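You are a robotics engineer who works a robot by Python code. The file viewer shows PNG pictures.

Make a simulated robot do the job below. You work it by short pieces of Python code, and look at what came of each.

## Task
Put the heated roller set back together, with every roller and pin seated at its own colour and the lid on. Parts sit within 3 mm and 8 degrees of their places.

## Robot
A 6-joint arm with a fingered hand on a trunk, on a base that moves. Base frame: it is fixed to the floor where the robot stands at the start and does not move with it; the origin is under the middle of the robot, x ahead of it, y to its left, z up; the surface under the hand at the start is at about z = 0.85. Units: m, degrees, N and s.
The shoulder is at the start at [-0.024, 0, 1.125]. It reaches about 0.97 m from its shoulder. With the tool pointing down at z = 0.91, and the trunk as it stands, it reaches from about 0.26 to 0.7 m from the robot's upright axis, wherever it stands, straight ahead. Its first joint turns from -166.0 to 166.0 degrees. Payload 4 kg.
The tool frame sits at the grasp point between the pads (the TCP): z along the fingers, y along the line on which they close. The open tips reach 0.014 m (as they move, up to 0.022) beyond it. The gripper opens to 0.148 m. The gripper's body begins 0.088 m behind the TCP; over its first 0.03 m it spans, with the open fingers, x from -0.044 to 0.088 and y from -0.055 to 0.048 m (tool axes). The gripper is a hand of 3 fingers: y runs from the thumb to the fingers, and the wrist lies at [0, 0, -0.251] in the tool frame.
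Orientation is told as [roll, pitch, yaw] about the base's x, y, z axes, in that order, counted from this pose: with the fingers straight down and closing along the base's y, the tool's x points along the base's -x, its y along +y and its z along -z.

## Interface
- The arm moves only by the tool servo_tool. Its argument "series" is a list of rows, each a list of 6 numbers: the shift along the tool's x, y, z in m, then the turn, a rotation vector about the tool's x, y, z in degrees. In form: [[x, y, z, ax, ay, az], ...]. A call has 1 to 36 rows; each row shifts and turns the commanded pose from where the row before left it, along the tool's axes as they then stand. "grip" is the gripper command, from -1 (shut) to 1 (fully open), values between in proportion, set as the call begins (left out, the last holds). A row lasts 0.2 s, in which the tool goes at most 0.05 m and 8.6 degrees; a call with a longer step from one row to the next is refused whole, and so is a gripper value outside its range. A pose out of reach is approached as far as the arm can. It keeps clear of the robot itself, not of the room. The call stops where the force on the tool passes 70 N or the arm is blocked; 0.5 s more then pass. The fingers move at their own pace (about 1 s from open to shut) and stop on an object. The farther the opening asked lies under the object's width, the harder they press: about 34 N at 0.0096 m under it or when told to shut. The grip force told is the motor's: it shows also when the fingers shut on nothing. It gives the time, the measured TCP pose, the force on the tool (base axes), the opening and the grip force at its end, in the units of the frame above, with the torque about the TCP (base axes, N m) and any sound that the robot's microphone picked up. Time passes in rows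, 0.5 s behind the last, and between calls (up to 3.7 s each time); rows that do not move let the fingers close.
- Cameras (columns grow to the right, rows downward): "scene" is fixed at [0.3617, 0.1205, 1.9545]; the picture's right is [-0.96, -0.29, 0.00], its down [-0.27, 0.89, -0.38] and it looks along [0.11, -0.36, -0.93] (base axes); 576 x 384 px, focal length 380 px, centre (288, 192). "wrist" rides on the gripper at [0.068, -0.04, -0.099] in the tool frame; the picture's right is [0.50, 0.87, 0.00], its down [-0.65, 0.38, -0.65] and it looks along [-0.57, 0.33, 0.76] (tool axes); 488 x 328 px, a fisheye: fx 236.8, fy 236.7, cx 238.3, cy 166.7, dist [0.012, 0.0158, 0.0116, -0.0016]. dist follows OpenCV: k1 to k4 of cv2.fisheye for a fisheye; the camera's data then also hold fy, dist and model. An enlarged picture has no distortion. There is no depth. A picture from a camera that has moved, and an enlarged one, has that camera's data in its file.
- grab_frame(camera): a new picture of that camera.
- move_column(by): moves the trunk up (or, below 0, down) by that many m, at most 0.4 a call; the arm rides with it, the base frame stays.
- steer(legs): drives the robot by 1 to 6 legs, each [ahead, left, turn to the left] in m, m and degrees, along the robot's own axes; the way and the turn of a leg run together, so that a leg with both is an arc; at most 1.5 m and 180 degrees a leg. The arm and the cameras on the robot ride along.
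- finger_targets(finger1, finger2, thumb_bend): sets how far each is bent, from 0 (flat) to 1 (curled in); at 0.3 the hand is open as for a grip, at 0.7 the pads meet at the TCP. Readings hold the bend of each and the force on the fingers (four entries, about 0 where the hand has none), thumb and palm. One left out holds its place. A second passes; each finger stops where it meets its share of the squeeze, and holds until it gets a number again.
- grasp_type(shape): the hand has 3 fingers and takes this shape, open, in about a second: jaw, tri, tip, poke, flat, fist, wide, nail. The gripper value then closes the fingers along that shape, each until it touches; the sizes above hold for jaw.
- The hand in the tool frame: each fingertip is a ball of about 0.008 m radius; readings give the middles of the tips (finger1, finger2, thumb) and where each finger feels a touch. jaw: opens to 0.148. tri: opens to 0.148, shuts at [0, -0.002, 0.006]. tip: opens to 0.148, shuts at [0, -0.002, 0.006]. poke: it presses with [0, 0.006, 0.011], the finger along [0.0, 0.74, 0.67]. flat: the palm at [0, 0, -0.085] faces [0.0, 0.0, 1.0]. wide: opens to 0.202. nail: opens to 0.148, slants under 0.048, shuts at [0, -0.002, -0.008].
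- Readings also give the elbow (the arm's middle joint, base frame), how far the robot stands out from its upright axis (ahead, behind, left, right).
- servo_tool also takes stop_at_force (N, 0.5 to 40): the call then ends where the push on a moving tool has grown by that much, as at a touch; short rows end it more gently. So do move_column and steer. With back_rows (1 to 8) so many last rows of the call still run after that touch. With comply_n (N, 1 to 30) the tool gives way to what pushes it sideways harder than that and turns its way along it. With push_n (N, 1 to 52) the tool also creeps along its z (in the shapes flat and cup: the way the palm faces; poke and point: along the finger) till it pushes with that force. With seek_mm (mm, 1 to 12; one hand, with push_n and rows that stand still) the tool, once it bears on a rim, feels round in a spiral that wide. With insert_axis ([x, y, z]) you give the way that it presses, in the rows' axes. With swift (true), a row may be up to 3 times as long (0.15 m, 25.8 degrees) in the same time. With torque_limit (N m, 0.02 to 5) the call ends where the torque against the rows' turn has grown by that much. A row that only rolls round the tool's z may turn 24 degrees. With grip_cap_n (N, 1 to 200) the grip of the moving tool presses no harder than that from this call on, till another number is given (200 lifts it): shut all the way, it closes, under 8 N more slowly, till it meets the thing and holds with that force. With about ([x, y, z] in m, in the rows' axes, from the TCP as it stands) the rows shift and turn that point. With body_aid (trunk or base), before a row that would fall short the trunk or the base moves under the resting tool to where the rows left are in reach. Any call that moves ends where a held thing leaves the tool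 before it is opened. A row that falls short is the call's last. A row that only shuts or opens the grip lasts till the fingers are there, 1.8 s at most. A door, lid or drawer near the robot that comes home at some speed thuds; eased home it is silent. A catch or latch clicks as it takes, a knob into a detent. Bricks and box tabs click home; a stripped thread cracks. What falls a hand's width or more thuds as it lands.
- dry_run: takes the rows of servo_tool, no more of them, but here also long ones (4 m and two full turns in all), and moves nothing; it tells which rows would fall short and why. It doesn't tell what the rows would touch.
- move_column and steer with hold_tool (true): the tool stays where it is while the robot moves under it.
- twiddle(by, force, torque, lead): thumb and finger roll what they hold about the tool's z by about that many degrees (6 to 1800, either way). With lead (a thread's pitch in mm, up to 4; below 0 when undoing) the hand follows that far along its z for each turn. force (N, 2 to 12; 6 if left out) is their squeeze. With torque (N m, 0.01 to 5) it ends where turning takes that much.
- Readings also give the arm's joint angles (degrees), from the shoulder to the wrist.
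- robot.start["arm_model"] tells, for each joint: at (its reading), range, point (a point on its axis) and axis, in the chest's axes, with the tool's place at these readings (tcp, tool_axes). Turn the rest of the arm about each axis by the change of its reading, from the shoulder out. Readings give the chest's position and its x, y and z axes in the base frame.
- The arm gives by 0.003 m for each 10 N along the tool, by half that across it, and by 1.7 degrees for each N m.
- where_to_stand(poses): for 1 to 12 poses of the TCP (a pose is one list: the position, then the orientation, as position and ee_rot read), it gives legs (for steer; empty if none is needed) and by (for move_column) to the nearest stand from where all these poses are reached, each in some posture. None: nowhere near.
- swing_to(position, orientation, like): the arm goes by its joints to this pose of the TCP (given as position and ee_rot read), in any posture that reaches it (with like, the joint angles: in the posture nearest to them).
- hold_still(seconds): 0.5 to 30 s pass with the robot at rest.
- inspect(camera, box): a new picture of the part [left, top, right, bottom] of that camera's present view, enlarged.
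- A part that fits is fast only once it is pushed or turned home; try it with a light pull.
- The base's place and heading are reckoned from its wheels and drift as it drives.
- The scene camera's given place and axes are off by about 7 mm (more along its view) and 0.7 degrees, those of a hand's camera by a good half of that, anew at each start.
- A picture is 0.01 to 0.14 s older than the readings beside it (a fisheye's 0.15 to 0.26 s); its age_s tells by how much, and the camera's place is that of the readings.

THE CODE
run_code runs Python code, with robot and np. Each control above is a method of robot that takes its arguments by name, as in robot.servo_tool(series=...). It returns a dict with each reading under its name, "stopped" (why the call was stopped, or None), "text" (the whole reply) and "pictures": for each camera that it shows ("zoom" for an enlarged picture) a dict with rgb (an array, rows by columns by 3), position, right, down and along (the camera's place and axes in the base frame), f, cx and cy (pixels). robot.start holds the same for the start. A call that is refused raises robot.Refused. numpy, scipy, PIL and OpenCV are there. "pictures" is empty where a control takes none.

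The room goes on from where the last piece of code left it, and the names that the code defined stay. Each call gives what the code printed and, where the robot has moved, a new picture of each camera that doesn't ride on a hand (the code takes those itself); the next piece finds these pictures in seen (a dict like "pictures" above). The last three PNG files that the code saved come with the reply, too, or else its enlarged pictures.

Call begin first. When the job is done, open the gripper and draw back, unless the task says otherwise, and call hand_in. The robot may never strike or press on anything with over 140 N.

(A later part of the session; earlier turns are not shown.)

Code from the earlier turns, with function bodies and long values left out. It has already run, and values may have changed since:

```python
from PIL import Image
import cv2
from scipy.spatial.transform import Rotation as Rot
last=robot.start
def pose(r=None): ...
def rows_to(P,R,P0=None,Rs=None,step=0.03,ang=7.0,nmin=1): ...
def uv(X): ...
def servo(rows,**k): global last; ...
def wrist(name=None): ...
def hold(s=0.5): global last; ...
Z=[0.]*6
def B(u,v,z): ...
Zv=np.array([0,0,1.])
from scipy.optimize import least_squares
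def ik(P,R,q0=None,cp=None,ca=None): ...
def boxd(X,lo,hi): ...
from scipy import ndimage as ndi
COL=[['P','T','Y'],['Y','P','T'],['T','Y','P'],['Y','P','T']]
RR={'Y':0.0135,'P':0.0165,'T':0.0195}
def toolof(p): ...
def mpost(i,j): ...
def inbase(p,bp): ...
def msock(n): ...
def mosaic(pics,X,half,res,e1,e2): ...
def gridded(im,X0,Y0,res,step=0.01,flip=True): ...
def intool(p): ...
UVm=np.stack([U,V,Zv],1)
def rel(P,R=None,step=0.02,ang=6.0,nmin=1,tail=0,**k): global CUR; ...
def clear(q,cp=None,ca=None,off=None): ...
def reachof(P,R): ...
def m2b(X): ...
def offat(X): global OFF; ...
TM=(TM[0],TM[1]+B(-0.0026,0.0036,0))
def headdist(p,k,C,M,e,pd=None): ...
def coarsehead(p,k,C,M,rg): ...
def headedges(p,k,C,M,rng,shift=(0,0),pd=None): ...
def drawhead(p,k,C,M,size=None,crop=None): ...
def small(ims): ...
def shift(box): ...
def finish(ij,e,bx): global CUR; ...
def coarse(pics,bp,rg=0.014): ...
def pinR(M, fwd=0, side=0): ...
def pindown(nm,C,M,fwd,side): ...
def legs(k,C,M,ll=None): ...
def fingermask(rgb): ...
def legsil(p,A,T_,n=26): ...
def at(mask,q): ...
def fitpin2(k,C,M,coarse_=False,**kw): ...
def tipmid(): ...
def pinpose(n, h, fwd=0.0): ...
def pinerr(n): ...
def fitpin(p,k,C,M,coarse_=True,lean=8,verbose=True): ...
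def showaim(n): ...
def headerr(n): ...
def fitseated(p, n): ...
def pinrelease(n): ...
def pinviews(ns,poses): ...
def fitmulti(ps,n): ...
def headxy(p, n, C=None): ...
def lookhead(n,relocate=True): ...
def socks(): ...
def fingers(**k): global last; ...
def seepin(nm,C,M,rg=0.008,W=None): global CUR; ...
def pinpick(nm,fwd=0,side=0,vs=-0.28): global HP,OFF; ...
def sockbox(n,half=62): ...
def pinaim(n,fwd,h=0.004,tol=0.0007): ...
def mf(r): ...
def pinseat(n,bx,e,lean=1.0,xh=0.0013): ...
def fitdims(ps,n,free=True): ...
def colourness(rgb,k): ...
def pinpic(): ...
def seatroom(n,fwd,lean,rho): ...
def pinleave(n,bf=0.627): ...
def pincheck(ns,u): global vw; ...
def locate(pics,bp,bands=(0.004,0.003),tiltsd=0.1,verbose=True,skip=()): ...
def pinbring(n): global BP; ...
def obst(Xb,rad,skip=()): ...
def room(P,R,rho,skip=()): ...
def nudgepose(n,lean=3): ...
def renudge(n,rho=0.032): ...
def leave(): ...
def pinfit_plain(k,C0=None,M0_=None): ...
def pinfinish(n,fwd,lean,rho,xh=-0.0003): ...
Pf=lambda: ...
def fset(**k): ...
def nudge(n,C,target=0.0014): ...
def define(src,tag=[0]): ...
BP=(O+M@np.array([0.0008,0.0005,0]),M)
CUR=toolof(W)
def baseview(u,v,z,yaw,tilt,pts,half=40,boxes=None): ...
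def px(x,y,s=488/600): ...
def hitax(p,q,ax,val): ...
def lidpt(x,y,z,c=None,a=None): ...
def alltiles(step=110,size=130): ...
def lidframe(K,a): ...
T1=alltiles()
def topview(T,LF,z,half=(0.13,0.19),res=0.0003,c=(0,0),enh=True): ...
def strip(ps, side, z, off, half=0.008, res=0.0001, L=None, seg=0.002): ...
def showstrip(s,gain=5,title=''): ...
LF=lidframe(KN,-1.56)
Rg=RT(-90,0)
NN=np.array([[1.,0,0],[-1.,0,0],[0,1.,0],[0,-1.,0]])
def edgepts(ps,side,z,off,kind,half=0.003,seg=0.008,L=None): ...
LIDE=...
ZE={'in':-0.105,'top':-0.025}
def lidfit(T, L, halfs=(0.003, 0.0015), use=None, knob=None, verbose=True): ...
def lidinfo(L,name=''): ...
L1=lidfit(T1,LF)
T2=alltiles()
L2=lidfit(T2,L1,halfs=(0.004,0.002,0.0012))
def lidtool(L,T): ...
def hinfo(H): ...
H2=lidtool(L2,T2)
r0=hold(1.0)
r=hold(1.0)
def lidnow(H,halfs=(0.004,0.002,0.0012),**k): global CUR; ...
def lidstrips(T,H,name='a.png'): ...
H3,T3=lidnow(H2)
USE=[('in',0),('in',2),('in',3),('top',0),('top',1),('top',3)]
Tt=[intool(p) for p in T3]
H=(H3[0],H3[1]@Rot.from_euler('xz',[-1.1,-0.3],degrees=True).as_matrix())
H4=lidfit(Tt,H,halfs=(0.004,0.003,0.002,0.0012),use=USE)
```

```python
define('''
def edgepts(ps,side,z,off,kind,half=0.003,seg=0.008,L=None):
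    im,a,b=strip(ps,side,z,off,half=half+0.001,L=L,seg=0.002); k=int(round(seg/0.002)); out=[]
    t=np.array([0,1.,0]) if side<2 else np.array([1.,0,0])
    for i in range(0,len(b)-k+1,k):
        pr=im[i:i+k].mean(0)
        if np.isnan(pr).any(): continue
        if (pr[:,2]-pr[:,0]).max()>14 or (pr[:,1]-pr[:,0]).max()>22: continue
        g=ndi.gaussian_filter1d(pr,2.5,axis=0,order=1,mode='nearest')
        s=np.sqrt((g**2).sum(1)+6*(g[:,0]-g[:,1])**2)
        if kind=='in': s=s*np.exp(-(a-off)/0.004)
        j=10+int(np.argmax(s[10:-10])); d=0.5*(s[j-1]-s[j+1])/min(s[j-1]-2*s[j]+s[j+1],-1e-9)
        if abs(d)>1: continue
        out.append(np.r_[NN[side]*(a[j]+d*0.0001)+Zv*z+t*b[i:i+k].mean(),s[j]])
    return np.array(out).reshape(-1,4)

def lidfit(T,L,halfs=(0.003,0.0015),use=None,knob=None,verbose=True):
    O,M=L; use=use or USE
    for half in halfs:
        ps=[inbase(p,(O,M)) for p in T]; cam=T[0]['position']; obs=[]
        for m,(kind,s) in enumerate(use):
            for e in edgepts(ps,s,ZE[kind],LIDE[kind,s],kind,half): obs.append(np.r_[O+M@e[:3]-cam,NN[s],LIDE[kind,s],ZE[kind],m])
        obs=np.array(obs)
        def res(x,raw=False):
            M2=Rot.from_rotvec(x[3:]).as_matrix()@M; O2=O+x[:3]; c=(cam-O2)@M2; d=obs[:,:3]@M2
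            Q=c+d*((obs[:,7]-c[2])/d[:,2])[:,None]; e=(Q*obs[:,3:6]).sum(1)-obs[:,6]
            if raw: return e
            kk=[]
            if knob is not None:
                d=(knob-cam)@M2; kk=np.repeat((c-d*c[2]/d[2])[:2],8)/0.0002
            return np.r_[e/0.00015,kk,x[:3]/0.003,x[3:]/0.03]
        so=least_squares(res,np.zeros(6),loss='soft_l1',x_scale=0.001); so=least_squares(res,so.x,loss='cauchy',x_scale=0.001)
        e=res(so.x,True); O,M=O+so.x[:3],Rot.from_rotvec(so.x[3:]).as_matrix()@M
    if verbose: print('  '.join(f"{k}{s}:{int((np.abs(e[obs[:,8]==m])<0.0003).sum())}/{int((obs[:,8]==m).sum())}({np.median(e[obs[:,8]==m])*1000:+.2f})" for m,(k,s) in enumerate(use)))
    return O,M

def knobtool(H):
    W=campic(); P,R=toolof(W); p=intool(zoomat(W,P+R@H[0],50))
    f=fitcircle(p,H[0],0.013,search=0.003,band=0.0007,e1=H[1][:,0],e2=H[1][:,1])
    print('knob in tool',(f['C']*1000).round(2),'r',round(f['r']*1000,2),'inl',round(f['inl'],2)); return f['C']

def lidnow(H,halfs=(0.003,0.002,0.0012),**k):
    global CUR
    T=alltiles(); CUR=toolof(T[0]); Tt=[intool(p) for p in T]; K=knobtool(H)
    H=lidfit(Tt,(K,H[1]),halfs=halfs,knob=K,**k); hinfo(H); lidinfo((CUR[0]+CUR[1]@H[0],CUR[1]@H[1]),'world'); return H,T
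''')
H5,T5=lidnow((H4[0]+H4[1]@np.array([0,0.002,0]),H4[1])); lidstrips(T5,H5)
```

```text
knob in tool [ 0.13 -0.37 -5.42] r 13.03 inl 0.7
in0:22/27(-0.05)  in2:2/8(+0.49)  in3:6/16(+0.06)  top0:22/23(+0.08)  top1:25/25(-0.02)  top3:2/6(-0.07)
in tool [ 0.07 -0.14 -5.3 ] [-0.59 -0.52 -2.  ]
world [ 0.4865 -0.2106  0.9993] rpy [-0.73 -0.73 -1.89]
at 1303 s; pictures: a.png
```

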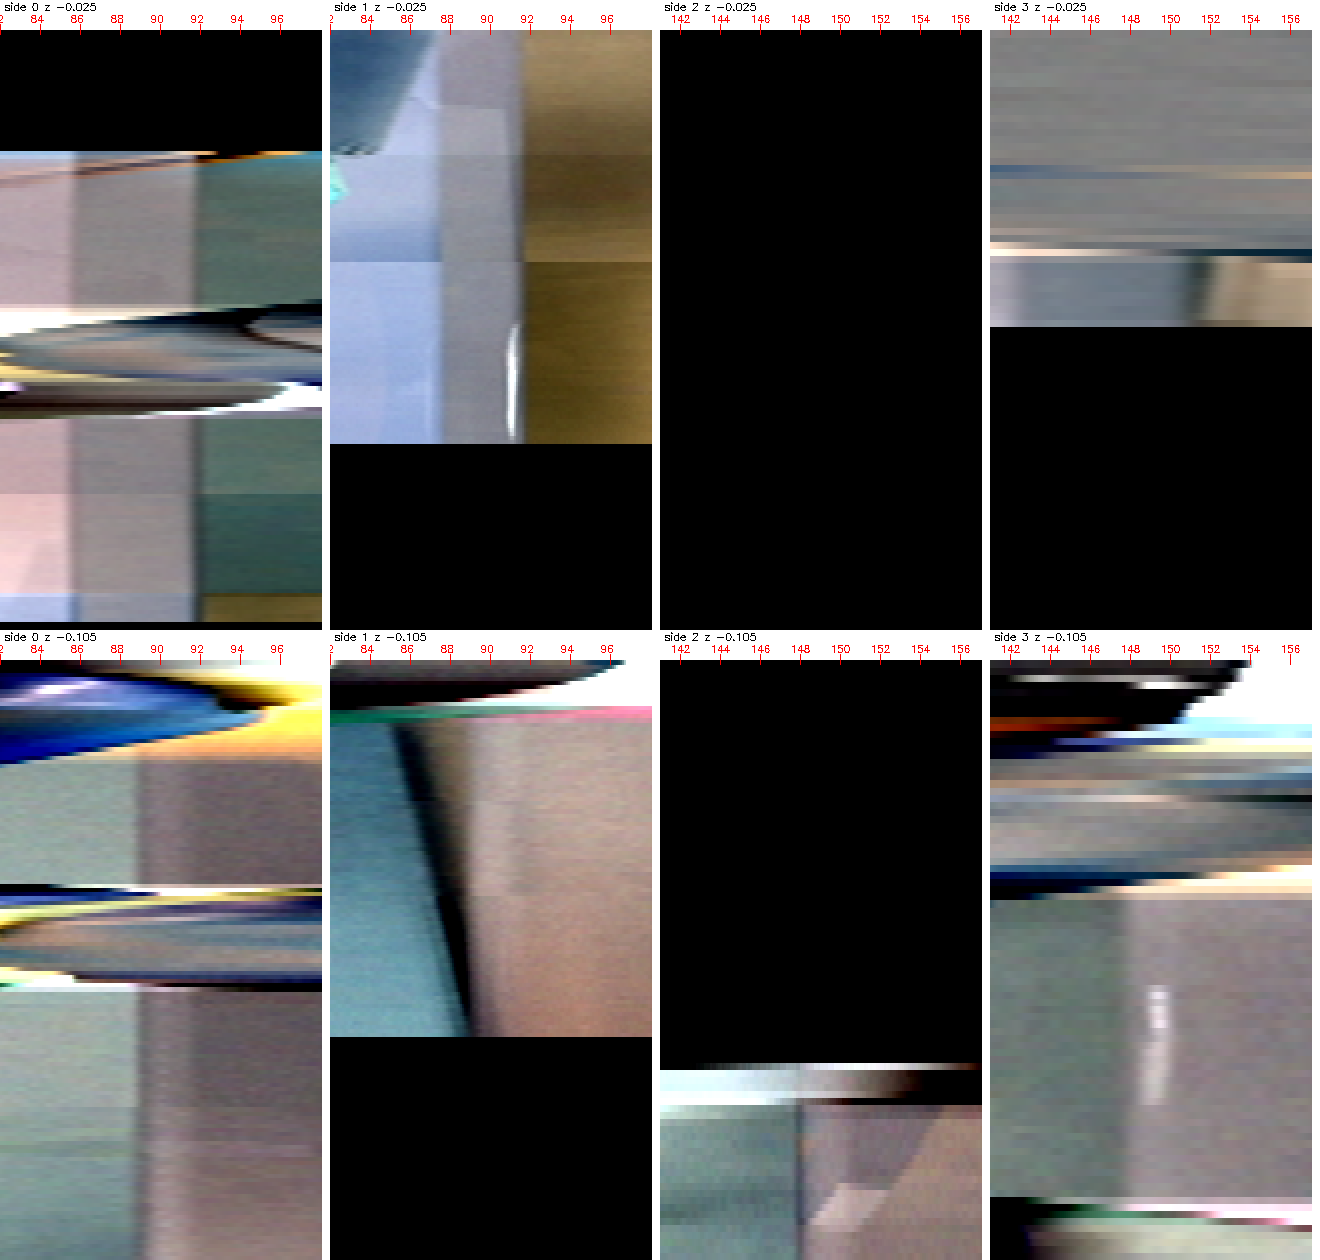

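```python
HL=H5
def lidpose(x,y,h,roll=0,pitch=0,yaw=0):
    # tool pose with the middle of the lid's mouth at (x,y) from the deck's middle, h over the deck; roll lifts the left end, pitch lifts the back
    Mw=BP[1]@Rot.from_euler('xyz',[roll,-pitch,yaw],degrees=True).as_matrix()
    K=BP[0]+BP[1]@np.array([0.053+x,0.041+y,h])+Mw[:,2]*0.105
    R=Mw@HL[1].T; return K-R@HL[0],R
ring=np.r_[[(x,s*0.1495) for s in (1,-1) for x in np.linspace(-.0905,.0905,46)],[(s*0.0905,y) for s in (1,-1) for y in np.linspace(-.1495,.1495,76)]]
LP=np.vstack([np.c_[ring,np.full(len(ring),z)] for z in (-0.103,-0.09,-0.075,-0.06,-0.045,-0.03)]+[np.array([(x,y,-0.027) for x in np.linspace(-.085,.085,12) for y in np.linspace(-.145,.145,20)])])
def lidroom(P,R):
    X=P+(HL[0]+LP@HL[1].T)@R.T; Y=(X-BP[0])@BP[1]; d={}
    m=9
    for i in range(4):
        for j in range(3):
            c=mpost(i,j); dr=np.linalg.norm(Y[:,:2]-c[:2],axis=1)-RR[COL[i][j]]; dz=Y[:,2]-0.062
            m=min(m,np.where((dr>0)&(dz>0),np.hypot(dr,dz),np.maximum(dr,dz)).min())
    d['roll']=m-0.002
    d['pin']=min(boxd(Y,[msock(n)[0]-0.005,-0.063-0.021,0],[msock(n)[0]+0.005,-0.063+0.021,0.056]).min() for n in range(6))-0.002
    d['deck']=boxd(Y,[-0.0335,-0.1045,-0.03],[0.1395,0.1865,0]).min()-0.002
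    Q=((X-TM[1])@TM[0])@UVm
    d['handle']=boxd(Q,[0.50,-0.068,0.86],[0.66,-0.045,0.905]).min()-0.002
    d['holders']=boxd(Q,[0.40,-0.56,0.86],[0.72,-0.385,0.91]).min()-0.002
    d['tray']=Q[:,2].min()-0.8663
    d['card']=min(boxd(Q,[0.29,-0.015,0.85],[0.465,0.6,1.095]).min(),boxd(Q,[0.29,-0.015,0.85],[0.495,0.6,0.875]).min())-0.002
    return {k:round(float(v),4) for k,v in d.items()}
def evalw(w,q0=None):
    P,R=lidpose(*w); q,e=ik(P,R,np.array(last['joint angles'],float) if q0 is None else q0); c=clear(q); r=lidroom(P,R)
    return q,round(float(reachof(P,R)),4),c['shelf'],c['card'],r,uv(P).round(3)
offat(B(0.66,0.05,0))
for w in [(-0.09,-0.36,0.06,0,0),(-0.06,-0.30,0.06,7,3),(-0.03,-0.22,0.06,7,3),(-0.01,-0.15,0.06,7,3),(0,-0.1,0.06,7,3),(0,0,0.06,7,3),(0,0,0.045,3,1),(0,0,0.03,0,0)]:
    print(w,evalw(w)[1:])
```

```text
(-0.09, -0.36, 0.06, 0, 0) (0.6733, 0.021, 0.145, {'roll': 0.148, 'pin': 0.0837, 'deck': 0.0878, 'handle': 0.042, 'holders': 0.0551, 'tray': 0.0826, 'card': 0.0483}, array([ 0.595, -0.175,  1.047]))
(-0.06, -0.3, 0.06, 7, 3) (0.6759, 0.021, 0.135, {'roll': 0.0918, 'pin': 0.0338, 'deck': 0.077, 'handle': 0.0449, 'holders': 0.1032, 'tray': 0.0597, 'card': 0.0619}, array([ 0.616, -0.126,  1.046]))
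(-0.03, -0.22, 0.06, 7, 3) (0.6755, 0.015, 0.131, {'roll': 0.0203, 'pin': 0.0202, 'deck': 0.0724, 'handle': 0.0349, 'holders': 0.1838, 'tray': 0.0597, 'card': 0.0884}, array([ 0.642, -0.044,  1.046]))
(-0.01, -0.15, 0.06, 7, 3) (0.6779, 0.012, 0.146, {'roll': 0.0138, 'pin': 0.0151, 'deck': 0.0571, 'handle': 0.0264, 'holders': 0.254, 'tray': 0.0597, 'card': 0.1053}, array([0.657, 0.027, 1.046]))
(0, -0.1, 0.06, 7, 3) (0.6802, 0.012, 0.152, {'roll': 0.0129, 'pin': 0.0183, 'deck': 0.0495, 'handle': 0.0202, 'holders': 0.304, 'tray': 0.0597, 'card': 0.1131}, array([0.664, 0.077, 1.046]))
(0, 0, 0.06, 7, 3) (0.6764, 0.012, 0.147, {'roll': 0.0167, 'pin': 0.0177, 'deck': 0.0373, 'handle': 0.0675, 'holders': 0.4031, 'tray': 0.0597, 'card': 0.1088}, array([0.658, 0.177, 1.046]))
(0, 0, 0.045, 3, 1) (0.6874, 0.024, 0.144, {'roll': 0.0097, 'pin': 0.0183, 'deck': 0.0359, 'handle': 0.0663, 'holders': 0.4037, 'tray': 0.0583, 'card': 0.1051}, array([0.661, 0.184, 1.031]))
(0, 0, 0.03, 0, 0) (0.6927, 0.036, 0.13, {'roll': 0.01, 'pin': 0.0185, 'deck': 0.0302, 'handle': 0.0648, 'holders': 0.4034, 'tray': 0.0526, 'card': 0.0937}, array([0.662, 0.19 , 1.017]))
at 1303 s; pictures: none, as the robot has not moved
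```

```python
def lidgo(w,minroom=0.007,sf=4,step=0.005,**k):
    global CUR
    P,R=lidpose(*w); P0,R0=CUR; rv=Rot.from_matrix(R0.T@R).as_rotvec(); q=np.array(last['joint angles'],float); worst={}
    for t in np.linspace(0.1,1,10):
        Pt=P0+(P-P0)*t; Rt=R0@Rot.from_rotvec(rv*t).as_matrix(); q,e=ik(Pt,Rt,q); c=clear(q); d=lidroom(Pt,Rt); d.update(shelf=c['shelf'],armcard=c['card'],reach=round(0.724-reachof(Pt,Rt),4))
        for kk in d: worst[kk]=min(worst.get(kk,9),d[kk])
    print(w,{k:float(v) for k,v in worst.items() if v<0.04})
    assert worst['shelf']>=0.012 and min(worst.values())>=minroom
    rows=rows_to(P,R,P0,R0,step=step,ang=1.0)
    while rows:
        r=servo(rows[:36],stop_at_force=sf,**k); rows=rows[36:]
        if r['stopped']: print('STOPPED',r['stopped']); CUR=pose(); return r
    CUR=(P,R); return r
rel(CUR[0]+[0,0,0.035],step=0.005,stop_at_force=4)
lidgo((-0.09,-0.36,0.052,0,0))
lidgo((-0.06,-0.31,0.057,8,2.5)); r=hold(1.0); print(mf(r),r['finger forces'])
H6,T6=lidnow(HL); lidstrips(T6,H6); wrist('b.png')
```

```text
(-0.09, -0.36, 0.052, 0, 0) {'handle': 0.0237, 'holders': 0.0252, 'card': 0.0371, 'shelf': 0.028}
(-0.06, -0.31, 0.057, 8, 2.5) {'handle': 0.0357, 'shelf': 0.025, 'reach': 0.0395}
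mean force: [0.05, 0.01, -2.22] [18.2, 14.9, 0.0, 0.0, 20.4, 0.0]
knob in tool [ 0.09 -0.71 -5.29] r 13.02 inl 0.71
in0:19/26(-0.03)  in2:8/8(+0.05)  in3:12/14(-0.02)  top0:11/23(+0.47)  top1:25/25(-0.13)  top3:2/8(+0.32)
in tool [ 0.1  -0.45 -5.21] [-0.69 -0.6  -2.07]
world [ 0.6169 -0.1393  1.047 ] rpy [ 7.71 -2.1   2.85]
at 1313 s; pictures: scene, a.png, b.png
```

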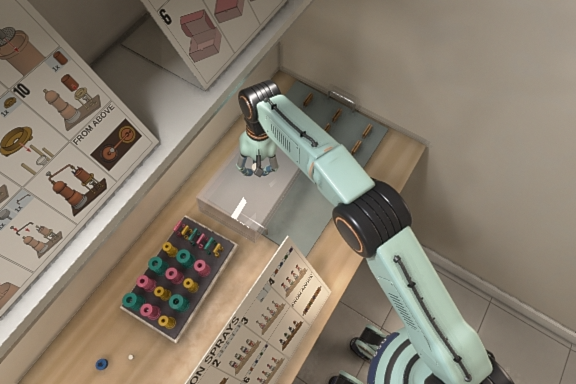

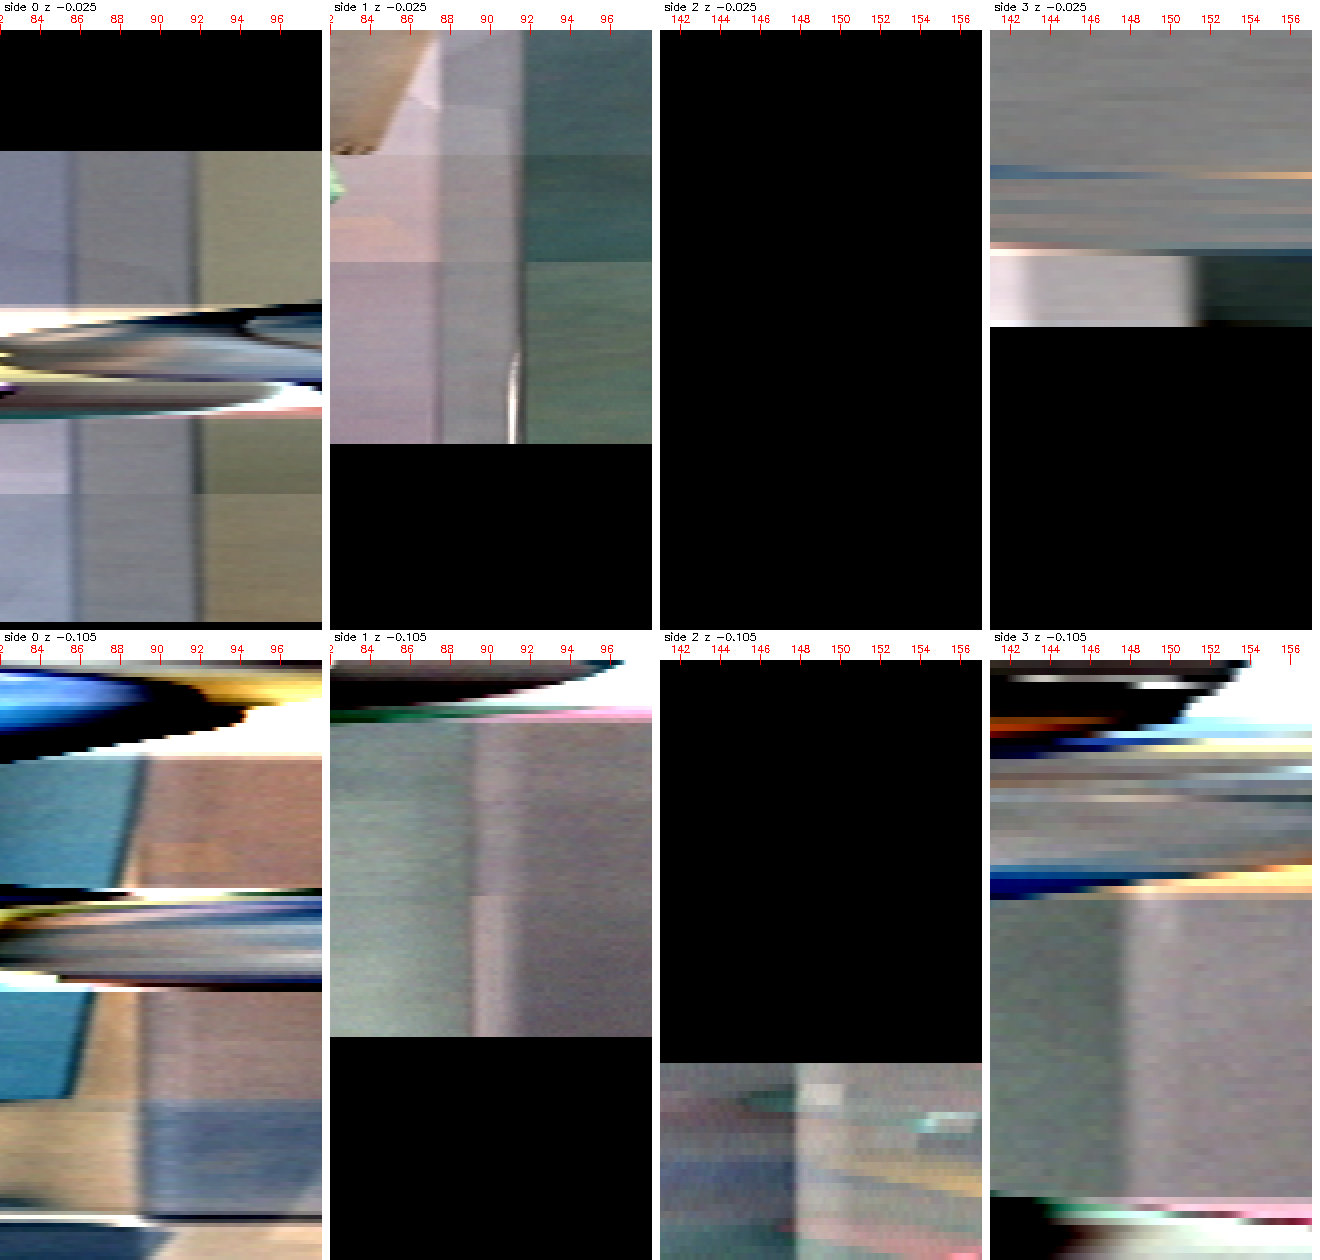

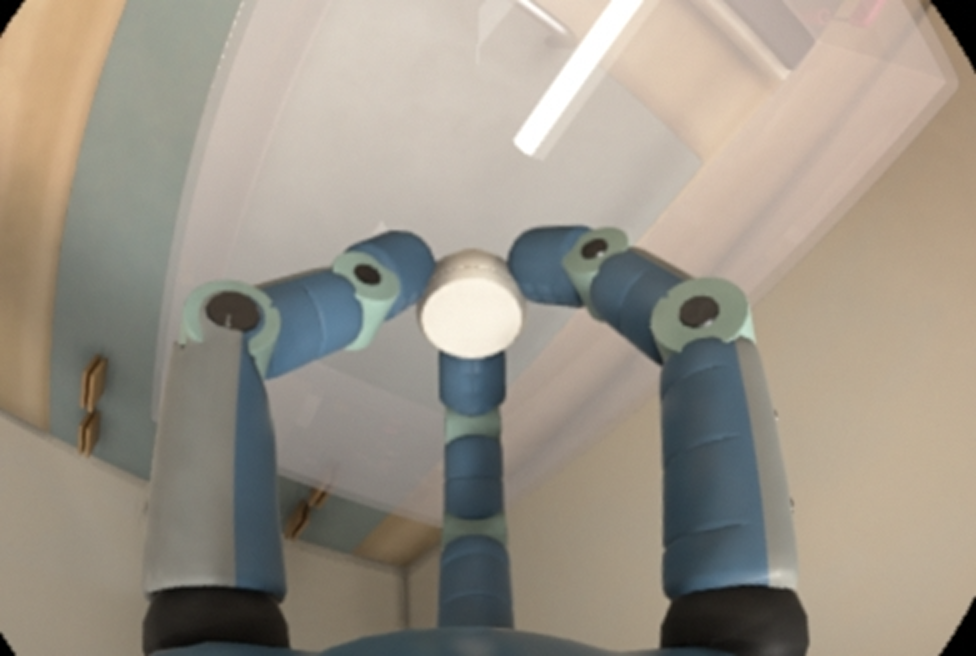

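```python
HL=H6
r=lidgo((-0.025,-0.22,0.057,8,2.5))
if not r['stopped']: r=lidgo((-0.004,-0.15,0.057,8,2.5))
r=hold(1.0); print(mf(r),r['finger forces'],r['joint angles'])
T7=alltiles(); CUR=toolof(T7[0]); wrist('b.png')
def deckview(T,name='a.png',z=0.0):
    ps=[inbase(p,BP) for p in T]
    im=mosaic(ps,np.array([0.053,0.0,z]),(0.12,0.15),0.00025,np.array([1.,0,0]),np.array([0,-1.,0]))
    lab=cv2.cvtColor(im,cv2.COLOR_RGB2LAB); lab[...,0]=cv2.createCLAHE(4.0,(6,6)).apply(lab[...,0]); im=cv2.cvtColor(lab,cv2.COLOR_LAB2RGB)
    for x,y in [(x,y) for x in (-0.0335,0.1395) for y in np.arange(-0.1045,0.187,0.0097)]+[(x,y) for y in (-0.1045,0.1865) for x in np.arange(-0.0335,0.14,0.00961)]:
        cv2.circle(im,(int(round((x-0.053)/0.00025+480)),int(round(600-y/0.00025))),1,(255,0,0),-1)
    Image.fromarray(gridded(im,0.053,0,0.00025,0.02)).save(name)
deckview(T7)
```

```text
(-0.025, -0.22, 0.057, 8, 2.5) {'roll': 0.0202, 'pin': 0.0181, 'handle': 0.0323, 'shelf': 0.018, 'reach': 0.0392}
(-0.004, -0.15, 0.057, 8, 2.5) {'roll': 0.0134, 'pin': 0.0142, 'handle': 0.0225, 'shelf': 0.017, 'reach': 0.0363}
mean force: [-0.28, 0.04, -2.6] [19.0, 13.7, 0.0, 0.1, 20.5, 0.1] [7.4, 53.0, 0.0, 47.5, 9.9, 75.9, -16.8]
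at 1322 s; pictures: scene, b.png, a.png
```

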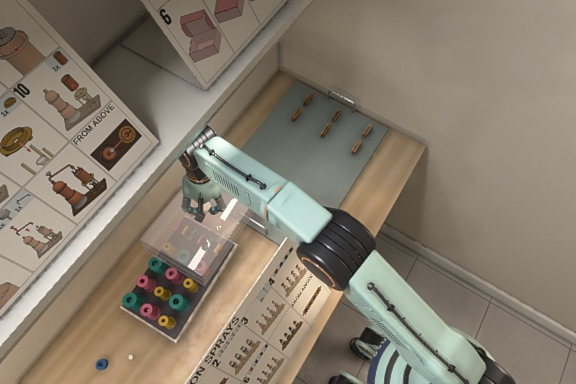

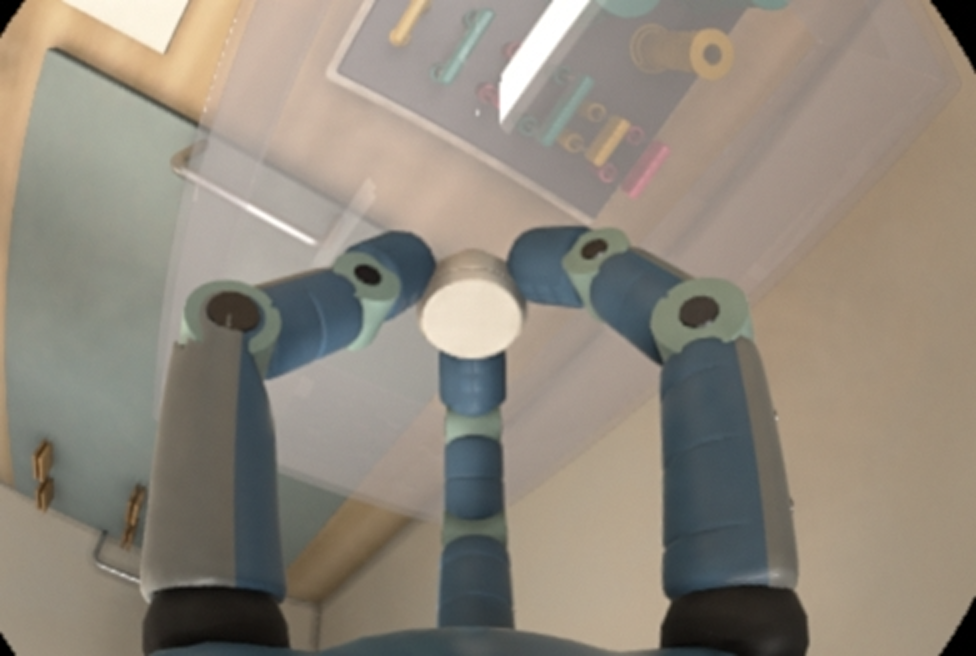

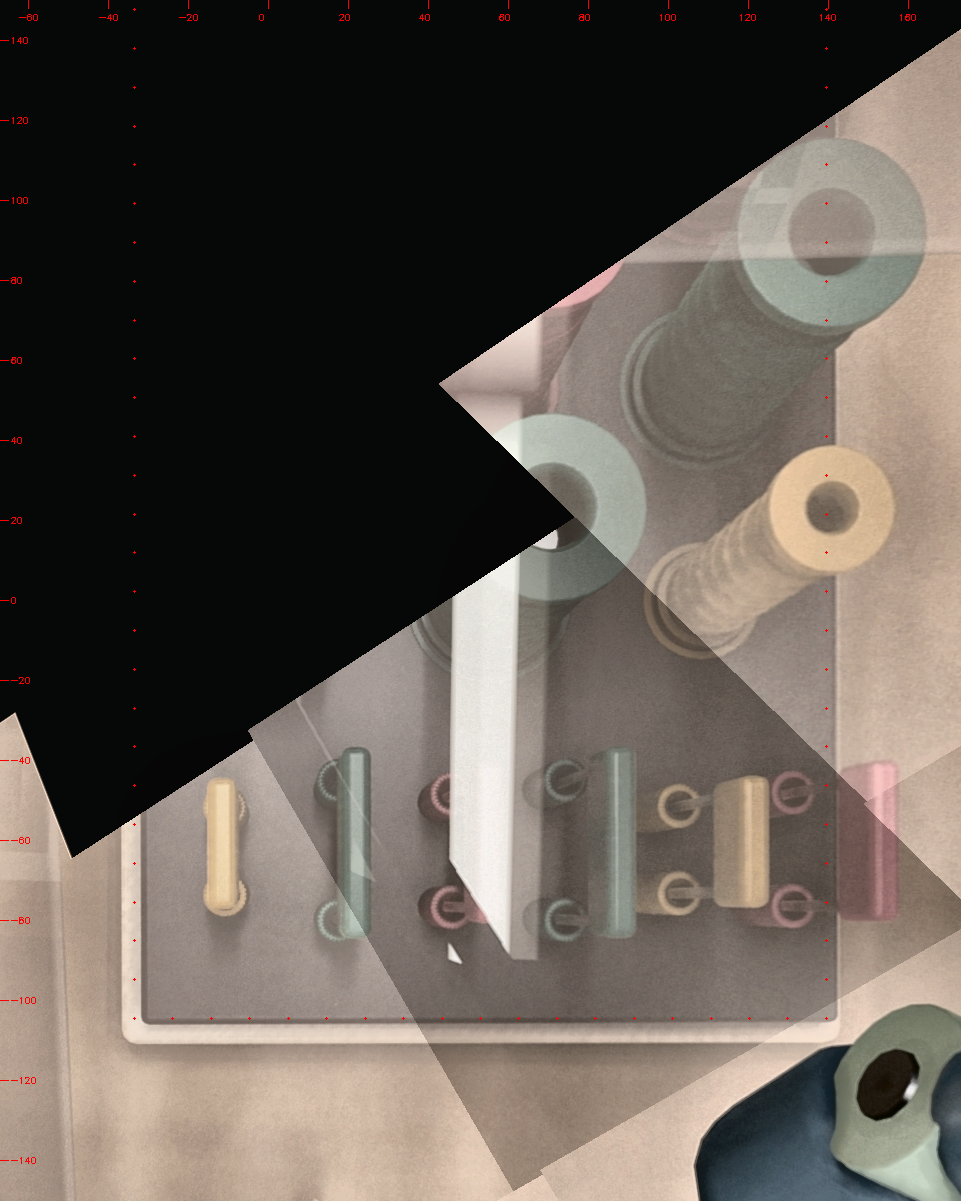

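```python
DH=[0.0866,0.0866,0.1456,0.1456]; DCB=np.array([0.053,0.041,0])
def deckfit(T,halfs=(0.005,0.002),sides=(0,1,2,3),zsd=0.001):
    global BP
    O,M=BP[0]+BP[1]@DCB,BP[1]; O0=O.copy(); M0_=M.copy(); cam=T[0]['position']
    for half in halfs:
        ps=[inbase(p,(O,M)) for p in T]; obs=[]
        for s in sides:
            im,a,b=strip(ps,s,0.0,DH[s],half=half+0.001,L=0.142 if s<2 else 0.083); t=np.array([0,1.,0]) if s<2 else np.array([1.,0,0])
            for i in range(0,len(b)-2,3):
                pr=im[i:i+3].mean(0)
                if np.isnan(pr).any() or (pr[:,2]-pr[:,0]).max()>12 or (pr[:,1]-pr[:,0]).max()>8: continue
                g=ndi.gaussian_filter1d(pr[:,0]*0.6+pr[:,1]*0.4,2.5,order=1,mode='nearest'); j=10+int(np.argmax(g[10:-10])); d=0.5*(g[j-1]-g[j+1])/min(g[j-1]-2*g[j]+g[j+1],-1e-9)
                if abs(d)>1 or g[j]<1.0: continue
                obs.append(np.r_[O+M@(NN[s]*(a[j]+d*0.0001)+t*b[i:i+3].mean())-cam,NN[s],DH[s],s])
        obs=np.array(obs)
        def res(x,raw=False):
            M2=Rot.from_euler('z',x[3]).as_matrix()@M; O2=O+x[:3]; c=(cam-O2)@M2; d=obs[:,:3]@M2
            e=((c-d*(c[2]/d[:,2])[:,None])*obs[:,3:6]).sum(1)-obs[:,6]
            if raw: return e
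            return np.r_[e/0.00015,(O2[2]-0.8875)/zsd,x[:2]/0.005]
        so=least_squares(res,np.zeros(4),loss='soft_l1',x_scale=0.001); so=least_squares(res,so.x,loss='cauchy',x_scale=0.001)
        e=res(so.x,True); O=O+so.x[:3]; M=Rot.from_euler('z',so.x[3]).as_matrix()@M
    print('deck moved',((O-O0)@M*1000).round(1),'z',O[2].round(4),'yaw',np.degrees(np.arctan2(M[1,0],M[0,0])).round(2),'  '.join(f"s{s}:{int((np.abs(e[obs[:,7]==s])<0.0003).sum())}/{int((obs[:,7]==s).sum())}" for s in sides))
    BP=(O-M@DCB,M)
def lidvsdeck():
    Mw=CUR[1]@HL[1]; K=CUR[0]+CUR[1]@HL[0]; m=(K-Mw[:,2]*0.105-BP[0])@BP[1]-DCB; a=Rot.from_matrix(BP[1].T@Mw).as_euler('xyz',degrees=True)*[1,-1,1]
    print('mouth vs deck mm',(m*1000).round(1),'roll pitch yaw',a.round(2)); return m,a
BP=(BP[0],Rot.from_euler('z',np.arctan2(BP[1][1,0],BP[1][0,0])).as_matrix())
deckfit(T7,sides=(0,1,3)); lidvsdeck(); print(lidroom(*CUR))
r=lidgo((0.0,-0.10,0.057,8,2.5))
if not r['stopped']: r=lidgo((0.0,0.002,0.057,8,2.5))
r=hold(1.0); print(mf(r),r['finger forces'],r['joint angles'])
H8,T8=lidnow(HL); deckfit(T8,sides=(0,1,3)); lidvsdeck(); deckview(T8)
```

```text
deck moved [ 1.5 -1.   1.2] z 0.8882 yaw -10.92 s0:20/20  s1:7/7  s3:27/27
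mouth vs deck mm [  -5.  -150.6   54.9] roll pitch yaw [8.32 2.35 0.23]
{'roll': 0.0126, 'pin': 0.0152, 'deck': 0.0522, 'handle': 0.0217, 'holders': 0.2512, 'tray': 0.0535, 'card': 0.1123}
(0.0, -0.1, 0.057, 8, 2.5) {'roll': 0.0123, 'pin': 0.0155, 'handle': 0.0169, 'shelf': 0.015, 'reach': 0.0344}
(0.0, 0.002, 0.057, 8, 2.5) {'roll': 0.0127, 'pin': 0.0177, 'deck': 0.0324, 'handle': 0.0155, 'shelf': 0.014, 'reach': 0.0393}
mean force: [0.18, -0.01, -2.53] [18.9, 13.7, 0.0, 0.1, 20.9, 0.0] [-5.9, 50.3, 0.0, 52.4, 8.7, 71.2, -3.7]
knob in tool [-0.06 -0.46 -5.21] r 12.99 inl 0.64
in0:17/24(-0.02)  in2:8/8(-0.00)  in3:8/14(+0.01)  top0:22/25(-0.14)  top1:21/25(-0.00)  top3:1/8(+0.72)
in tool [-0.35 -0.33 -4.91] [-0.17 -0.28 -2.32]
world [0.66   0.1759 1.0506] rpy [ 8.57 -2.43  3.63]
deck moved [-0.1  1.4  1.3] z 0.8895 yaw -11.01 s0:10/10  s1:32/32  s3:5/5
mouth vs deck mm [ 0.3  1.1 57.7] roll pitch yaw [8.05 2.78 0.24]
at 1330 s; pictures: scene, a.png
```

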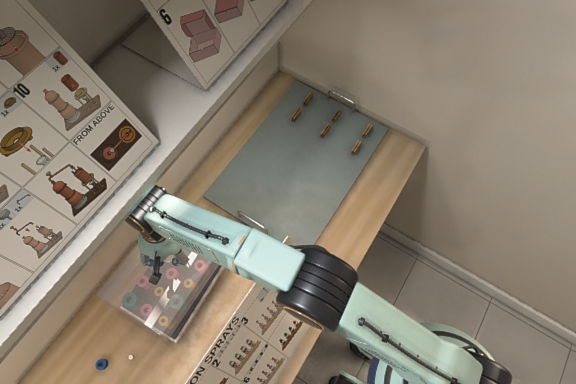

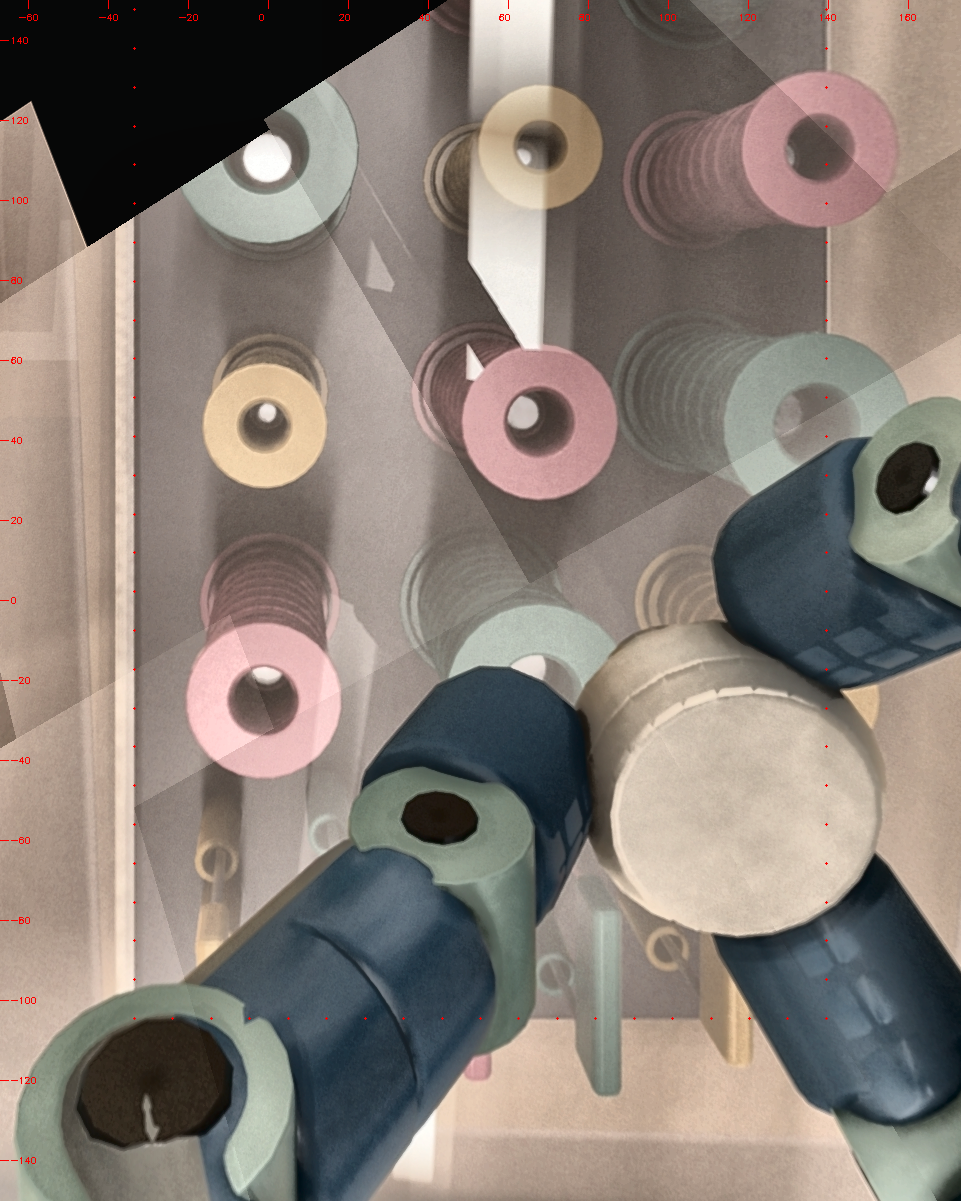

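```python
r=lidgo((0.0,0.002,0.046,3,0.8),step=0.003)
if not r['stopped']: r=lidgo((0.0,0.0005,0.032,0,0),step=0.003)
if not r['stopped']: r=lidgo((0.0,0.0,0.013,0,0),step=0.003)
r=hold(1.0); print(mf(r),r['finger forces'],r['joint angles'])
H9,T9=lidnow(H8); HL=H9; deckfit(T9); lidvsdeck(); lidstrips(T9,H9); deckview(T9,'b.png')
```

```text
(0.0, 0.002, 0.046, 3, 0.8) {'roll': 0.0114, 'pin': 0.017, 'deck': 0.0329, 'shelf': 0.013, 'reach': 0.0329}
(0.0, 0.0005, 0.032, 0, 0) {'roll': 0.0105, 'pin': 0.0184, 'deck': 0.0322, 'shelf': 0.023, 'reach': 0.0289}
(0.0, 0.0, 0.013, 0, 0) {'roll': 0.01, 'pin': 0.0185, 'deck': 0.0135, 'tray': 0.0382, 'shelf': 0.034, 'reach': 0.0291}
mean force: [0.3, 0.09, -2.69] [18.8, 13.5, 0.0, 0.1, 20.2, 0.0] [-9.9, 56.6, 0.0, 46.5, 0.2, 73.4, 3.4]
knob in tool [-0.31 -0.32 -4.91] r 13.05 inl 0.67
in0:8/20(+0.23)  in2:5/7(+0.01)  in3:9/12(-0.11)  top0:21/25(-0.04)  top1:20/25(+0.08)  top3:2/8(+0.57)
in tool [-0.33 -0.37 -4.85] [ 0.01 -0.42 -2.33]
world [0.6631 0.19   1.0064] rpy [0.9  0.17 3.3 ]
deck moved [-0.3  0.3 -2.9] z 0.8866 yaw -10.96 s0:12/12  s1:29/29  s2:0/7  s3:8/8
mouth vs deck mm [-0.6  1.3 14.8] roll pitch yaw [ 0.9  -0.17 -0.34]
at 1336 s; pictures: scene, a.png, b.png
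```

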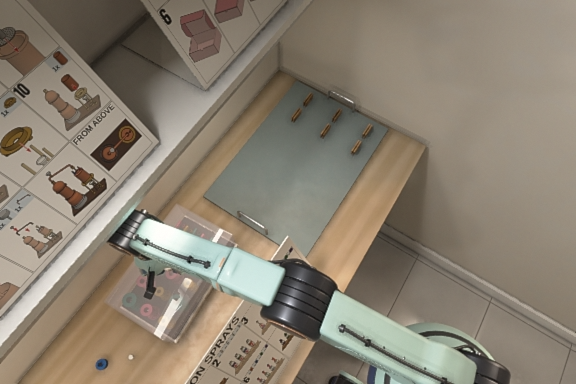

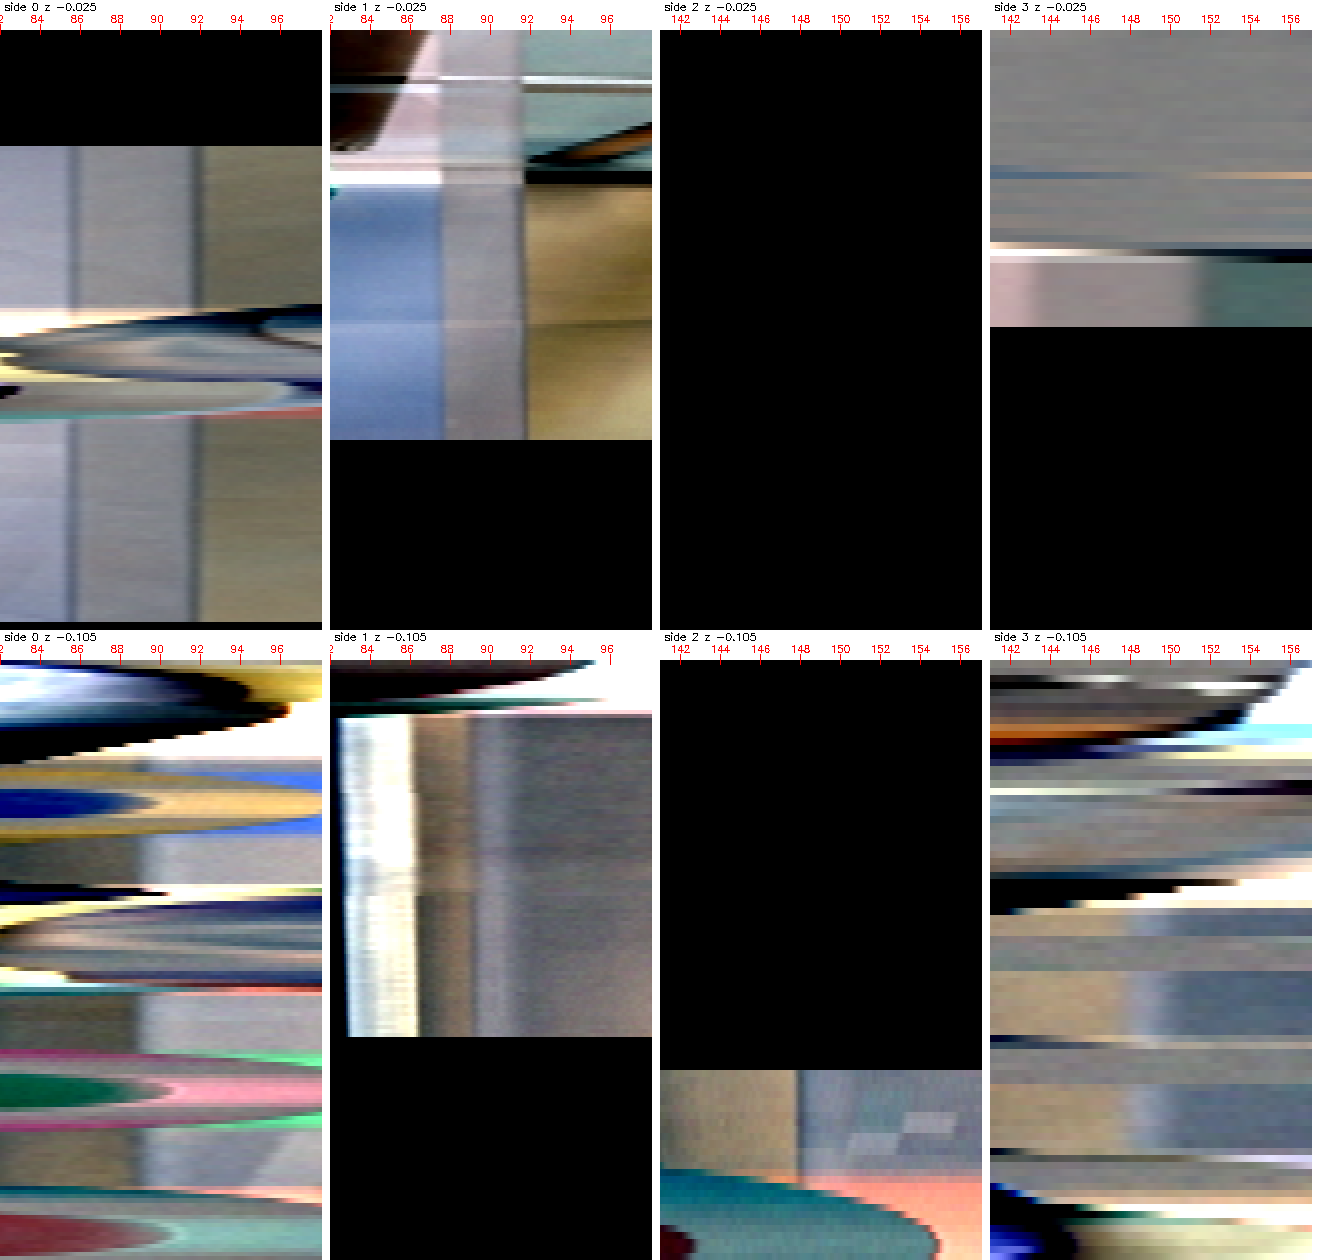

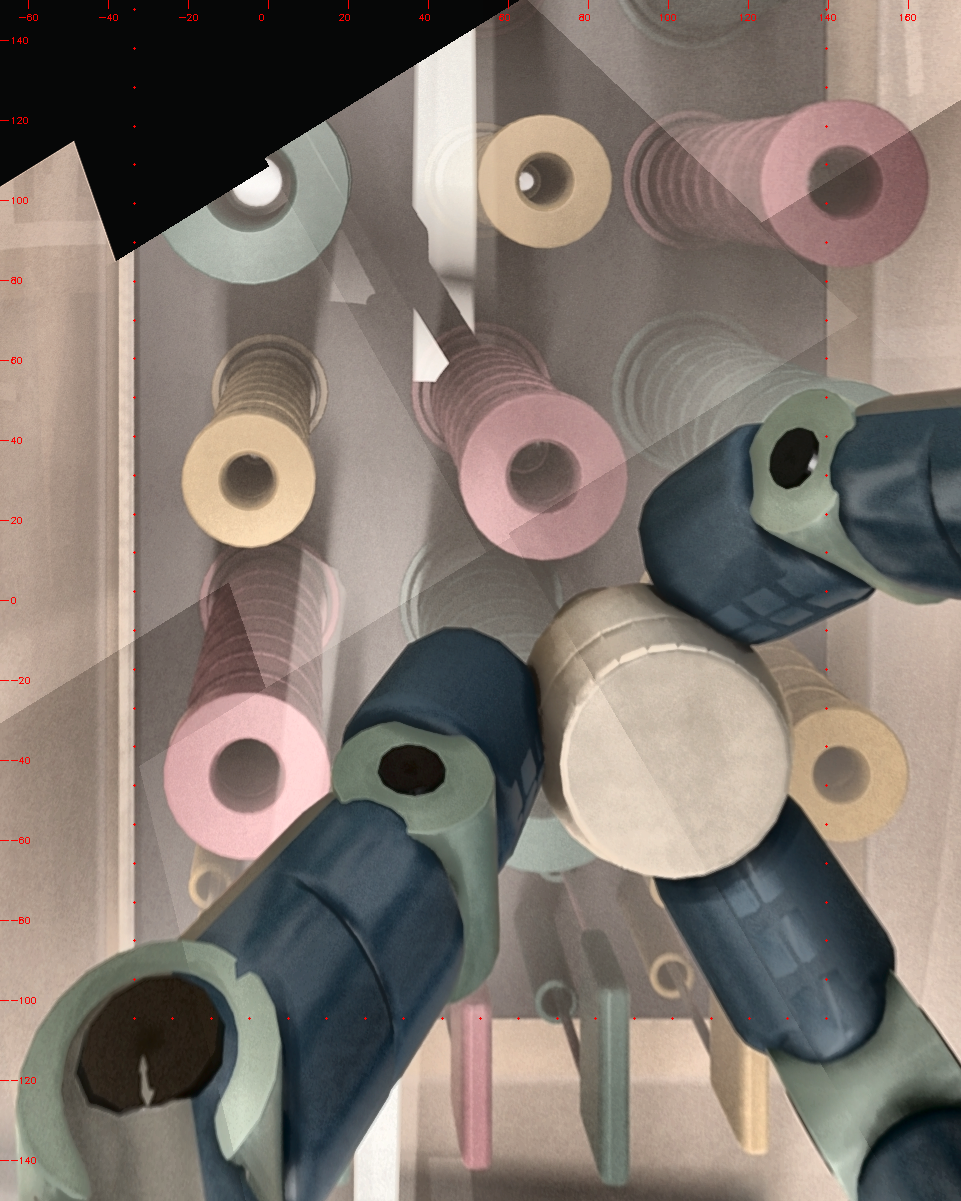

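```python
P,R=lidpose(0,0,0.0045); r=rel(P,R,step=0.002,ang=0.3,stop_at_force=3); r=hold(1.0); print(mf(r))
H10,T10=lidnow(HL); HL=H10; deckfit(T10,sides=(0,1,3)); m,a=lidvsdeck()
def deckstrips(T,name='a.png'):
    ps=[inbase(p,(BP[0]+BP[1]@DCB,BP[1])) for p in T]
    Image.fromarray(np.hstack([showstrip(strip(ps,s,0,0.089 if s<2 else 0.148),4,f'deck side {s}') for s in range(4)])).save(name)
deckstrips(T10)
```

```text
mean force: [-0.18, 0.08, -2.42]
knob in tool [-0.35 -0.31 -4.85] r 13.05 inl 0.68
in0:9/21(+0.18)  in2:2/3(-0.24)  in3:5/15(-0.60)  top0:22/22(-0.02)  top1:17/25(+0.07)  top3:3/8(+0.39)
in tool [-0.44 -0.3  -4.82] [-0.04 -0.41 -2.2 ]
world [0.6631 0.1892 0.9967] rpy [-0.27  0.13  3.35]
deck moved [-0.6 -1.3  1.4] z 0.888 yaw -11.03 s0:13/13  s1:27/27  s3:8/9
mouth vs deck mm [-0.  -0.4  3.7] roll pitch yaw [-0.27 -0.13 -0.22]
at 1339 s; pictures: scene, a.png
```

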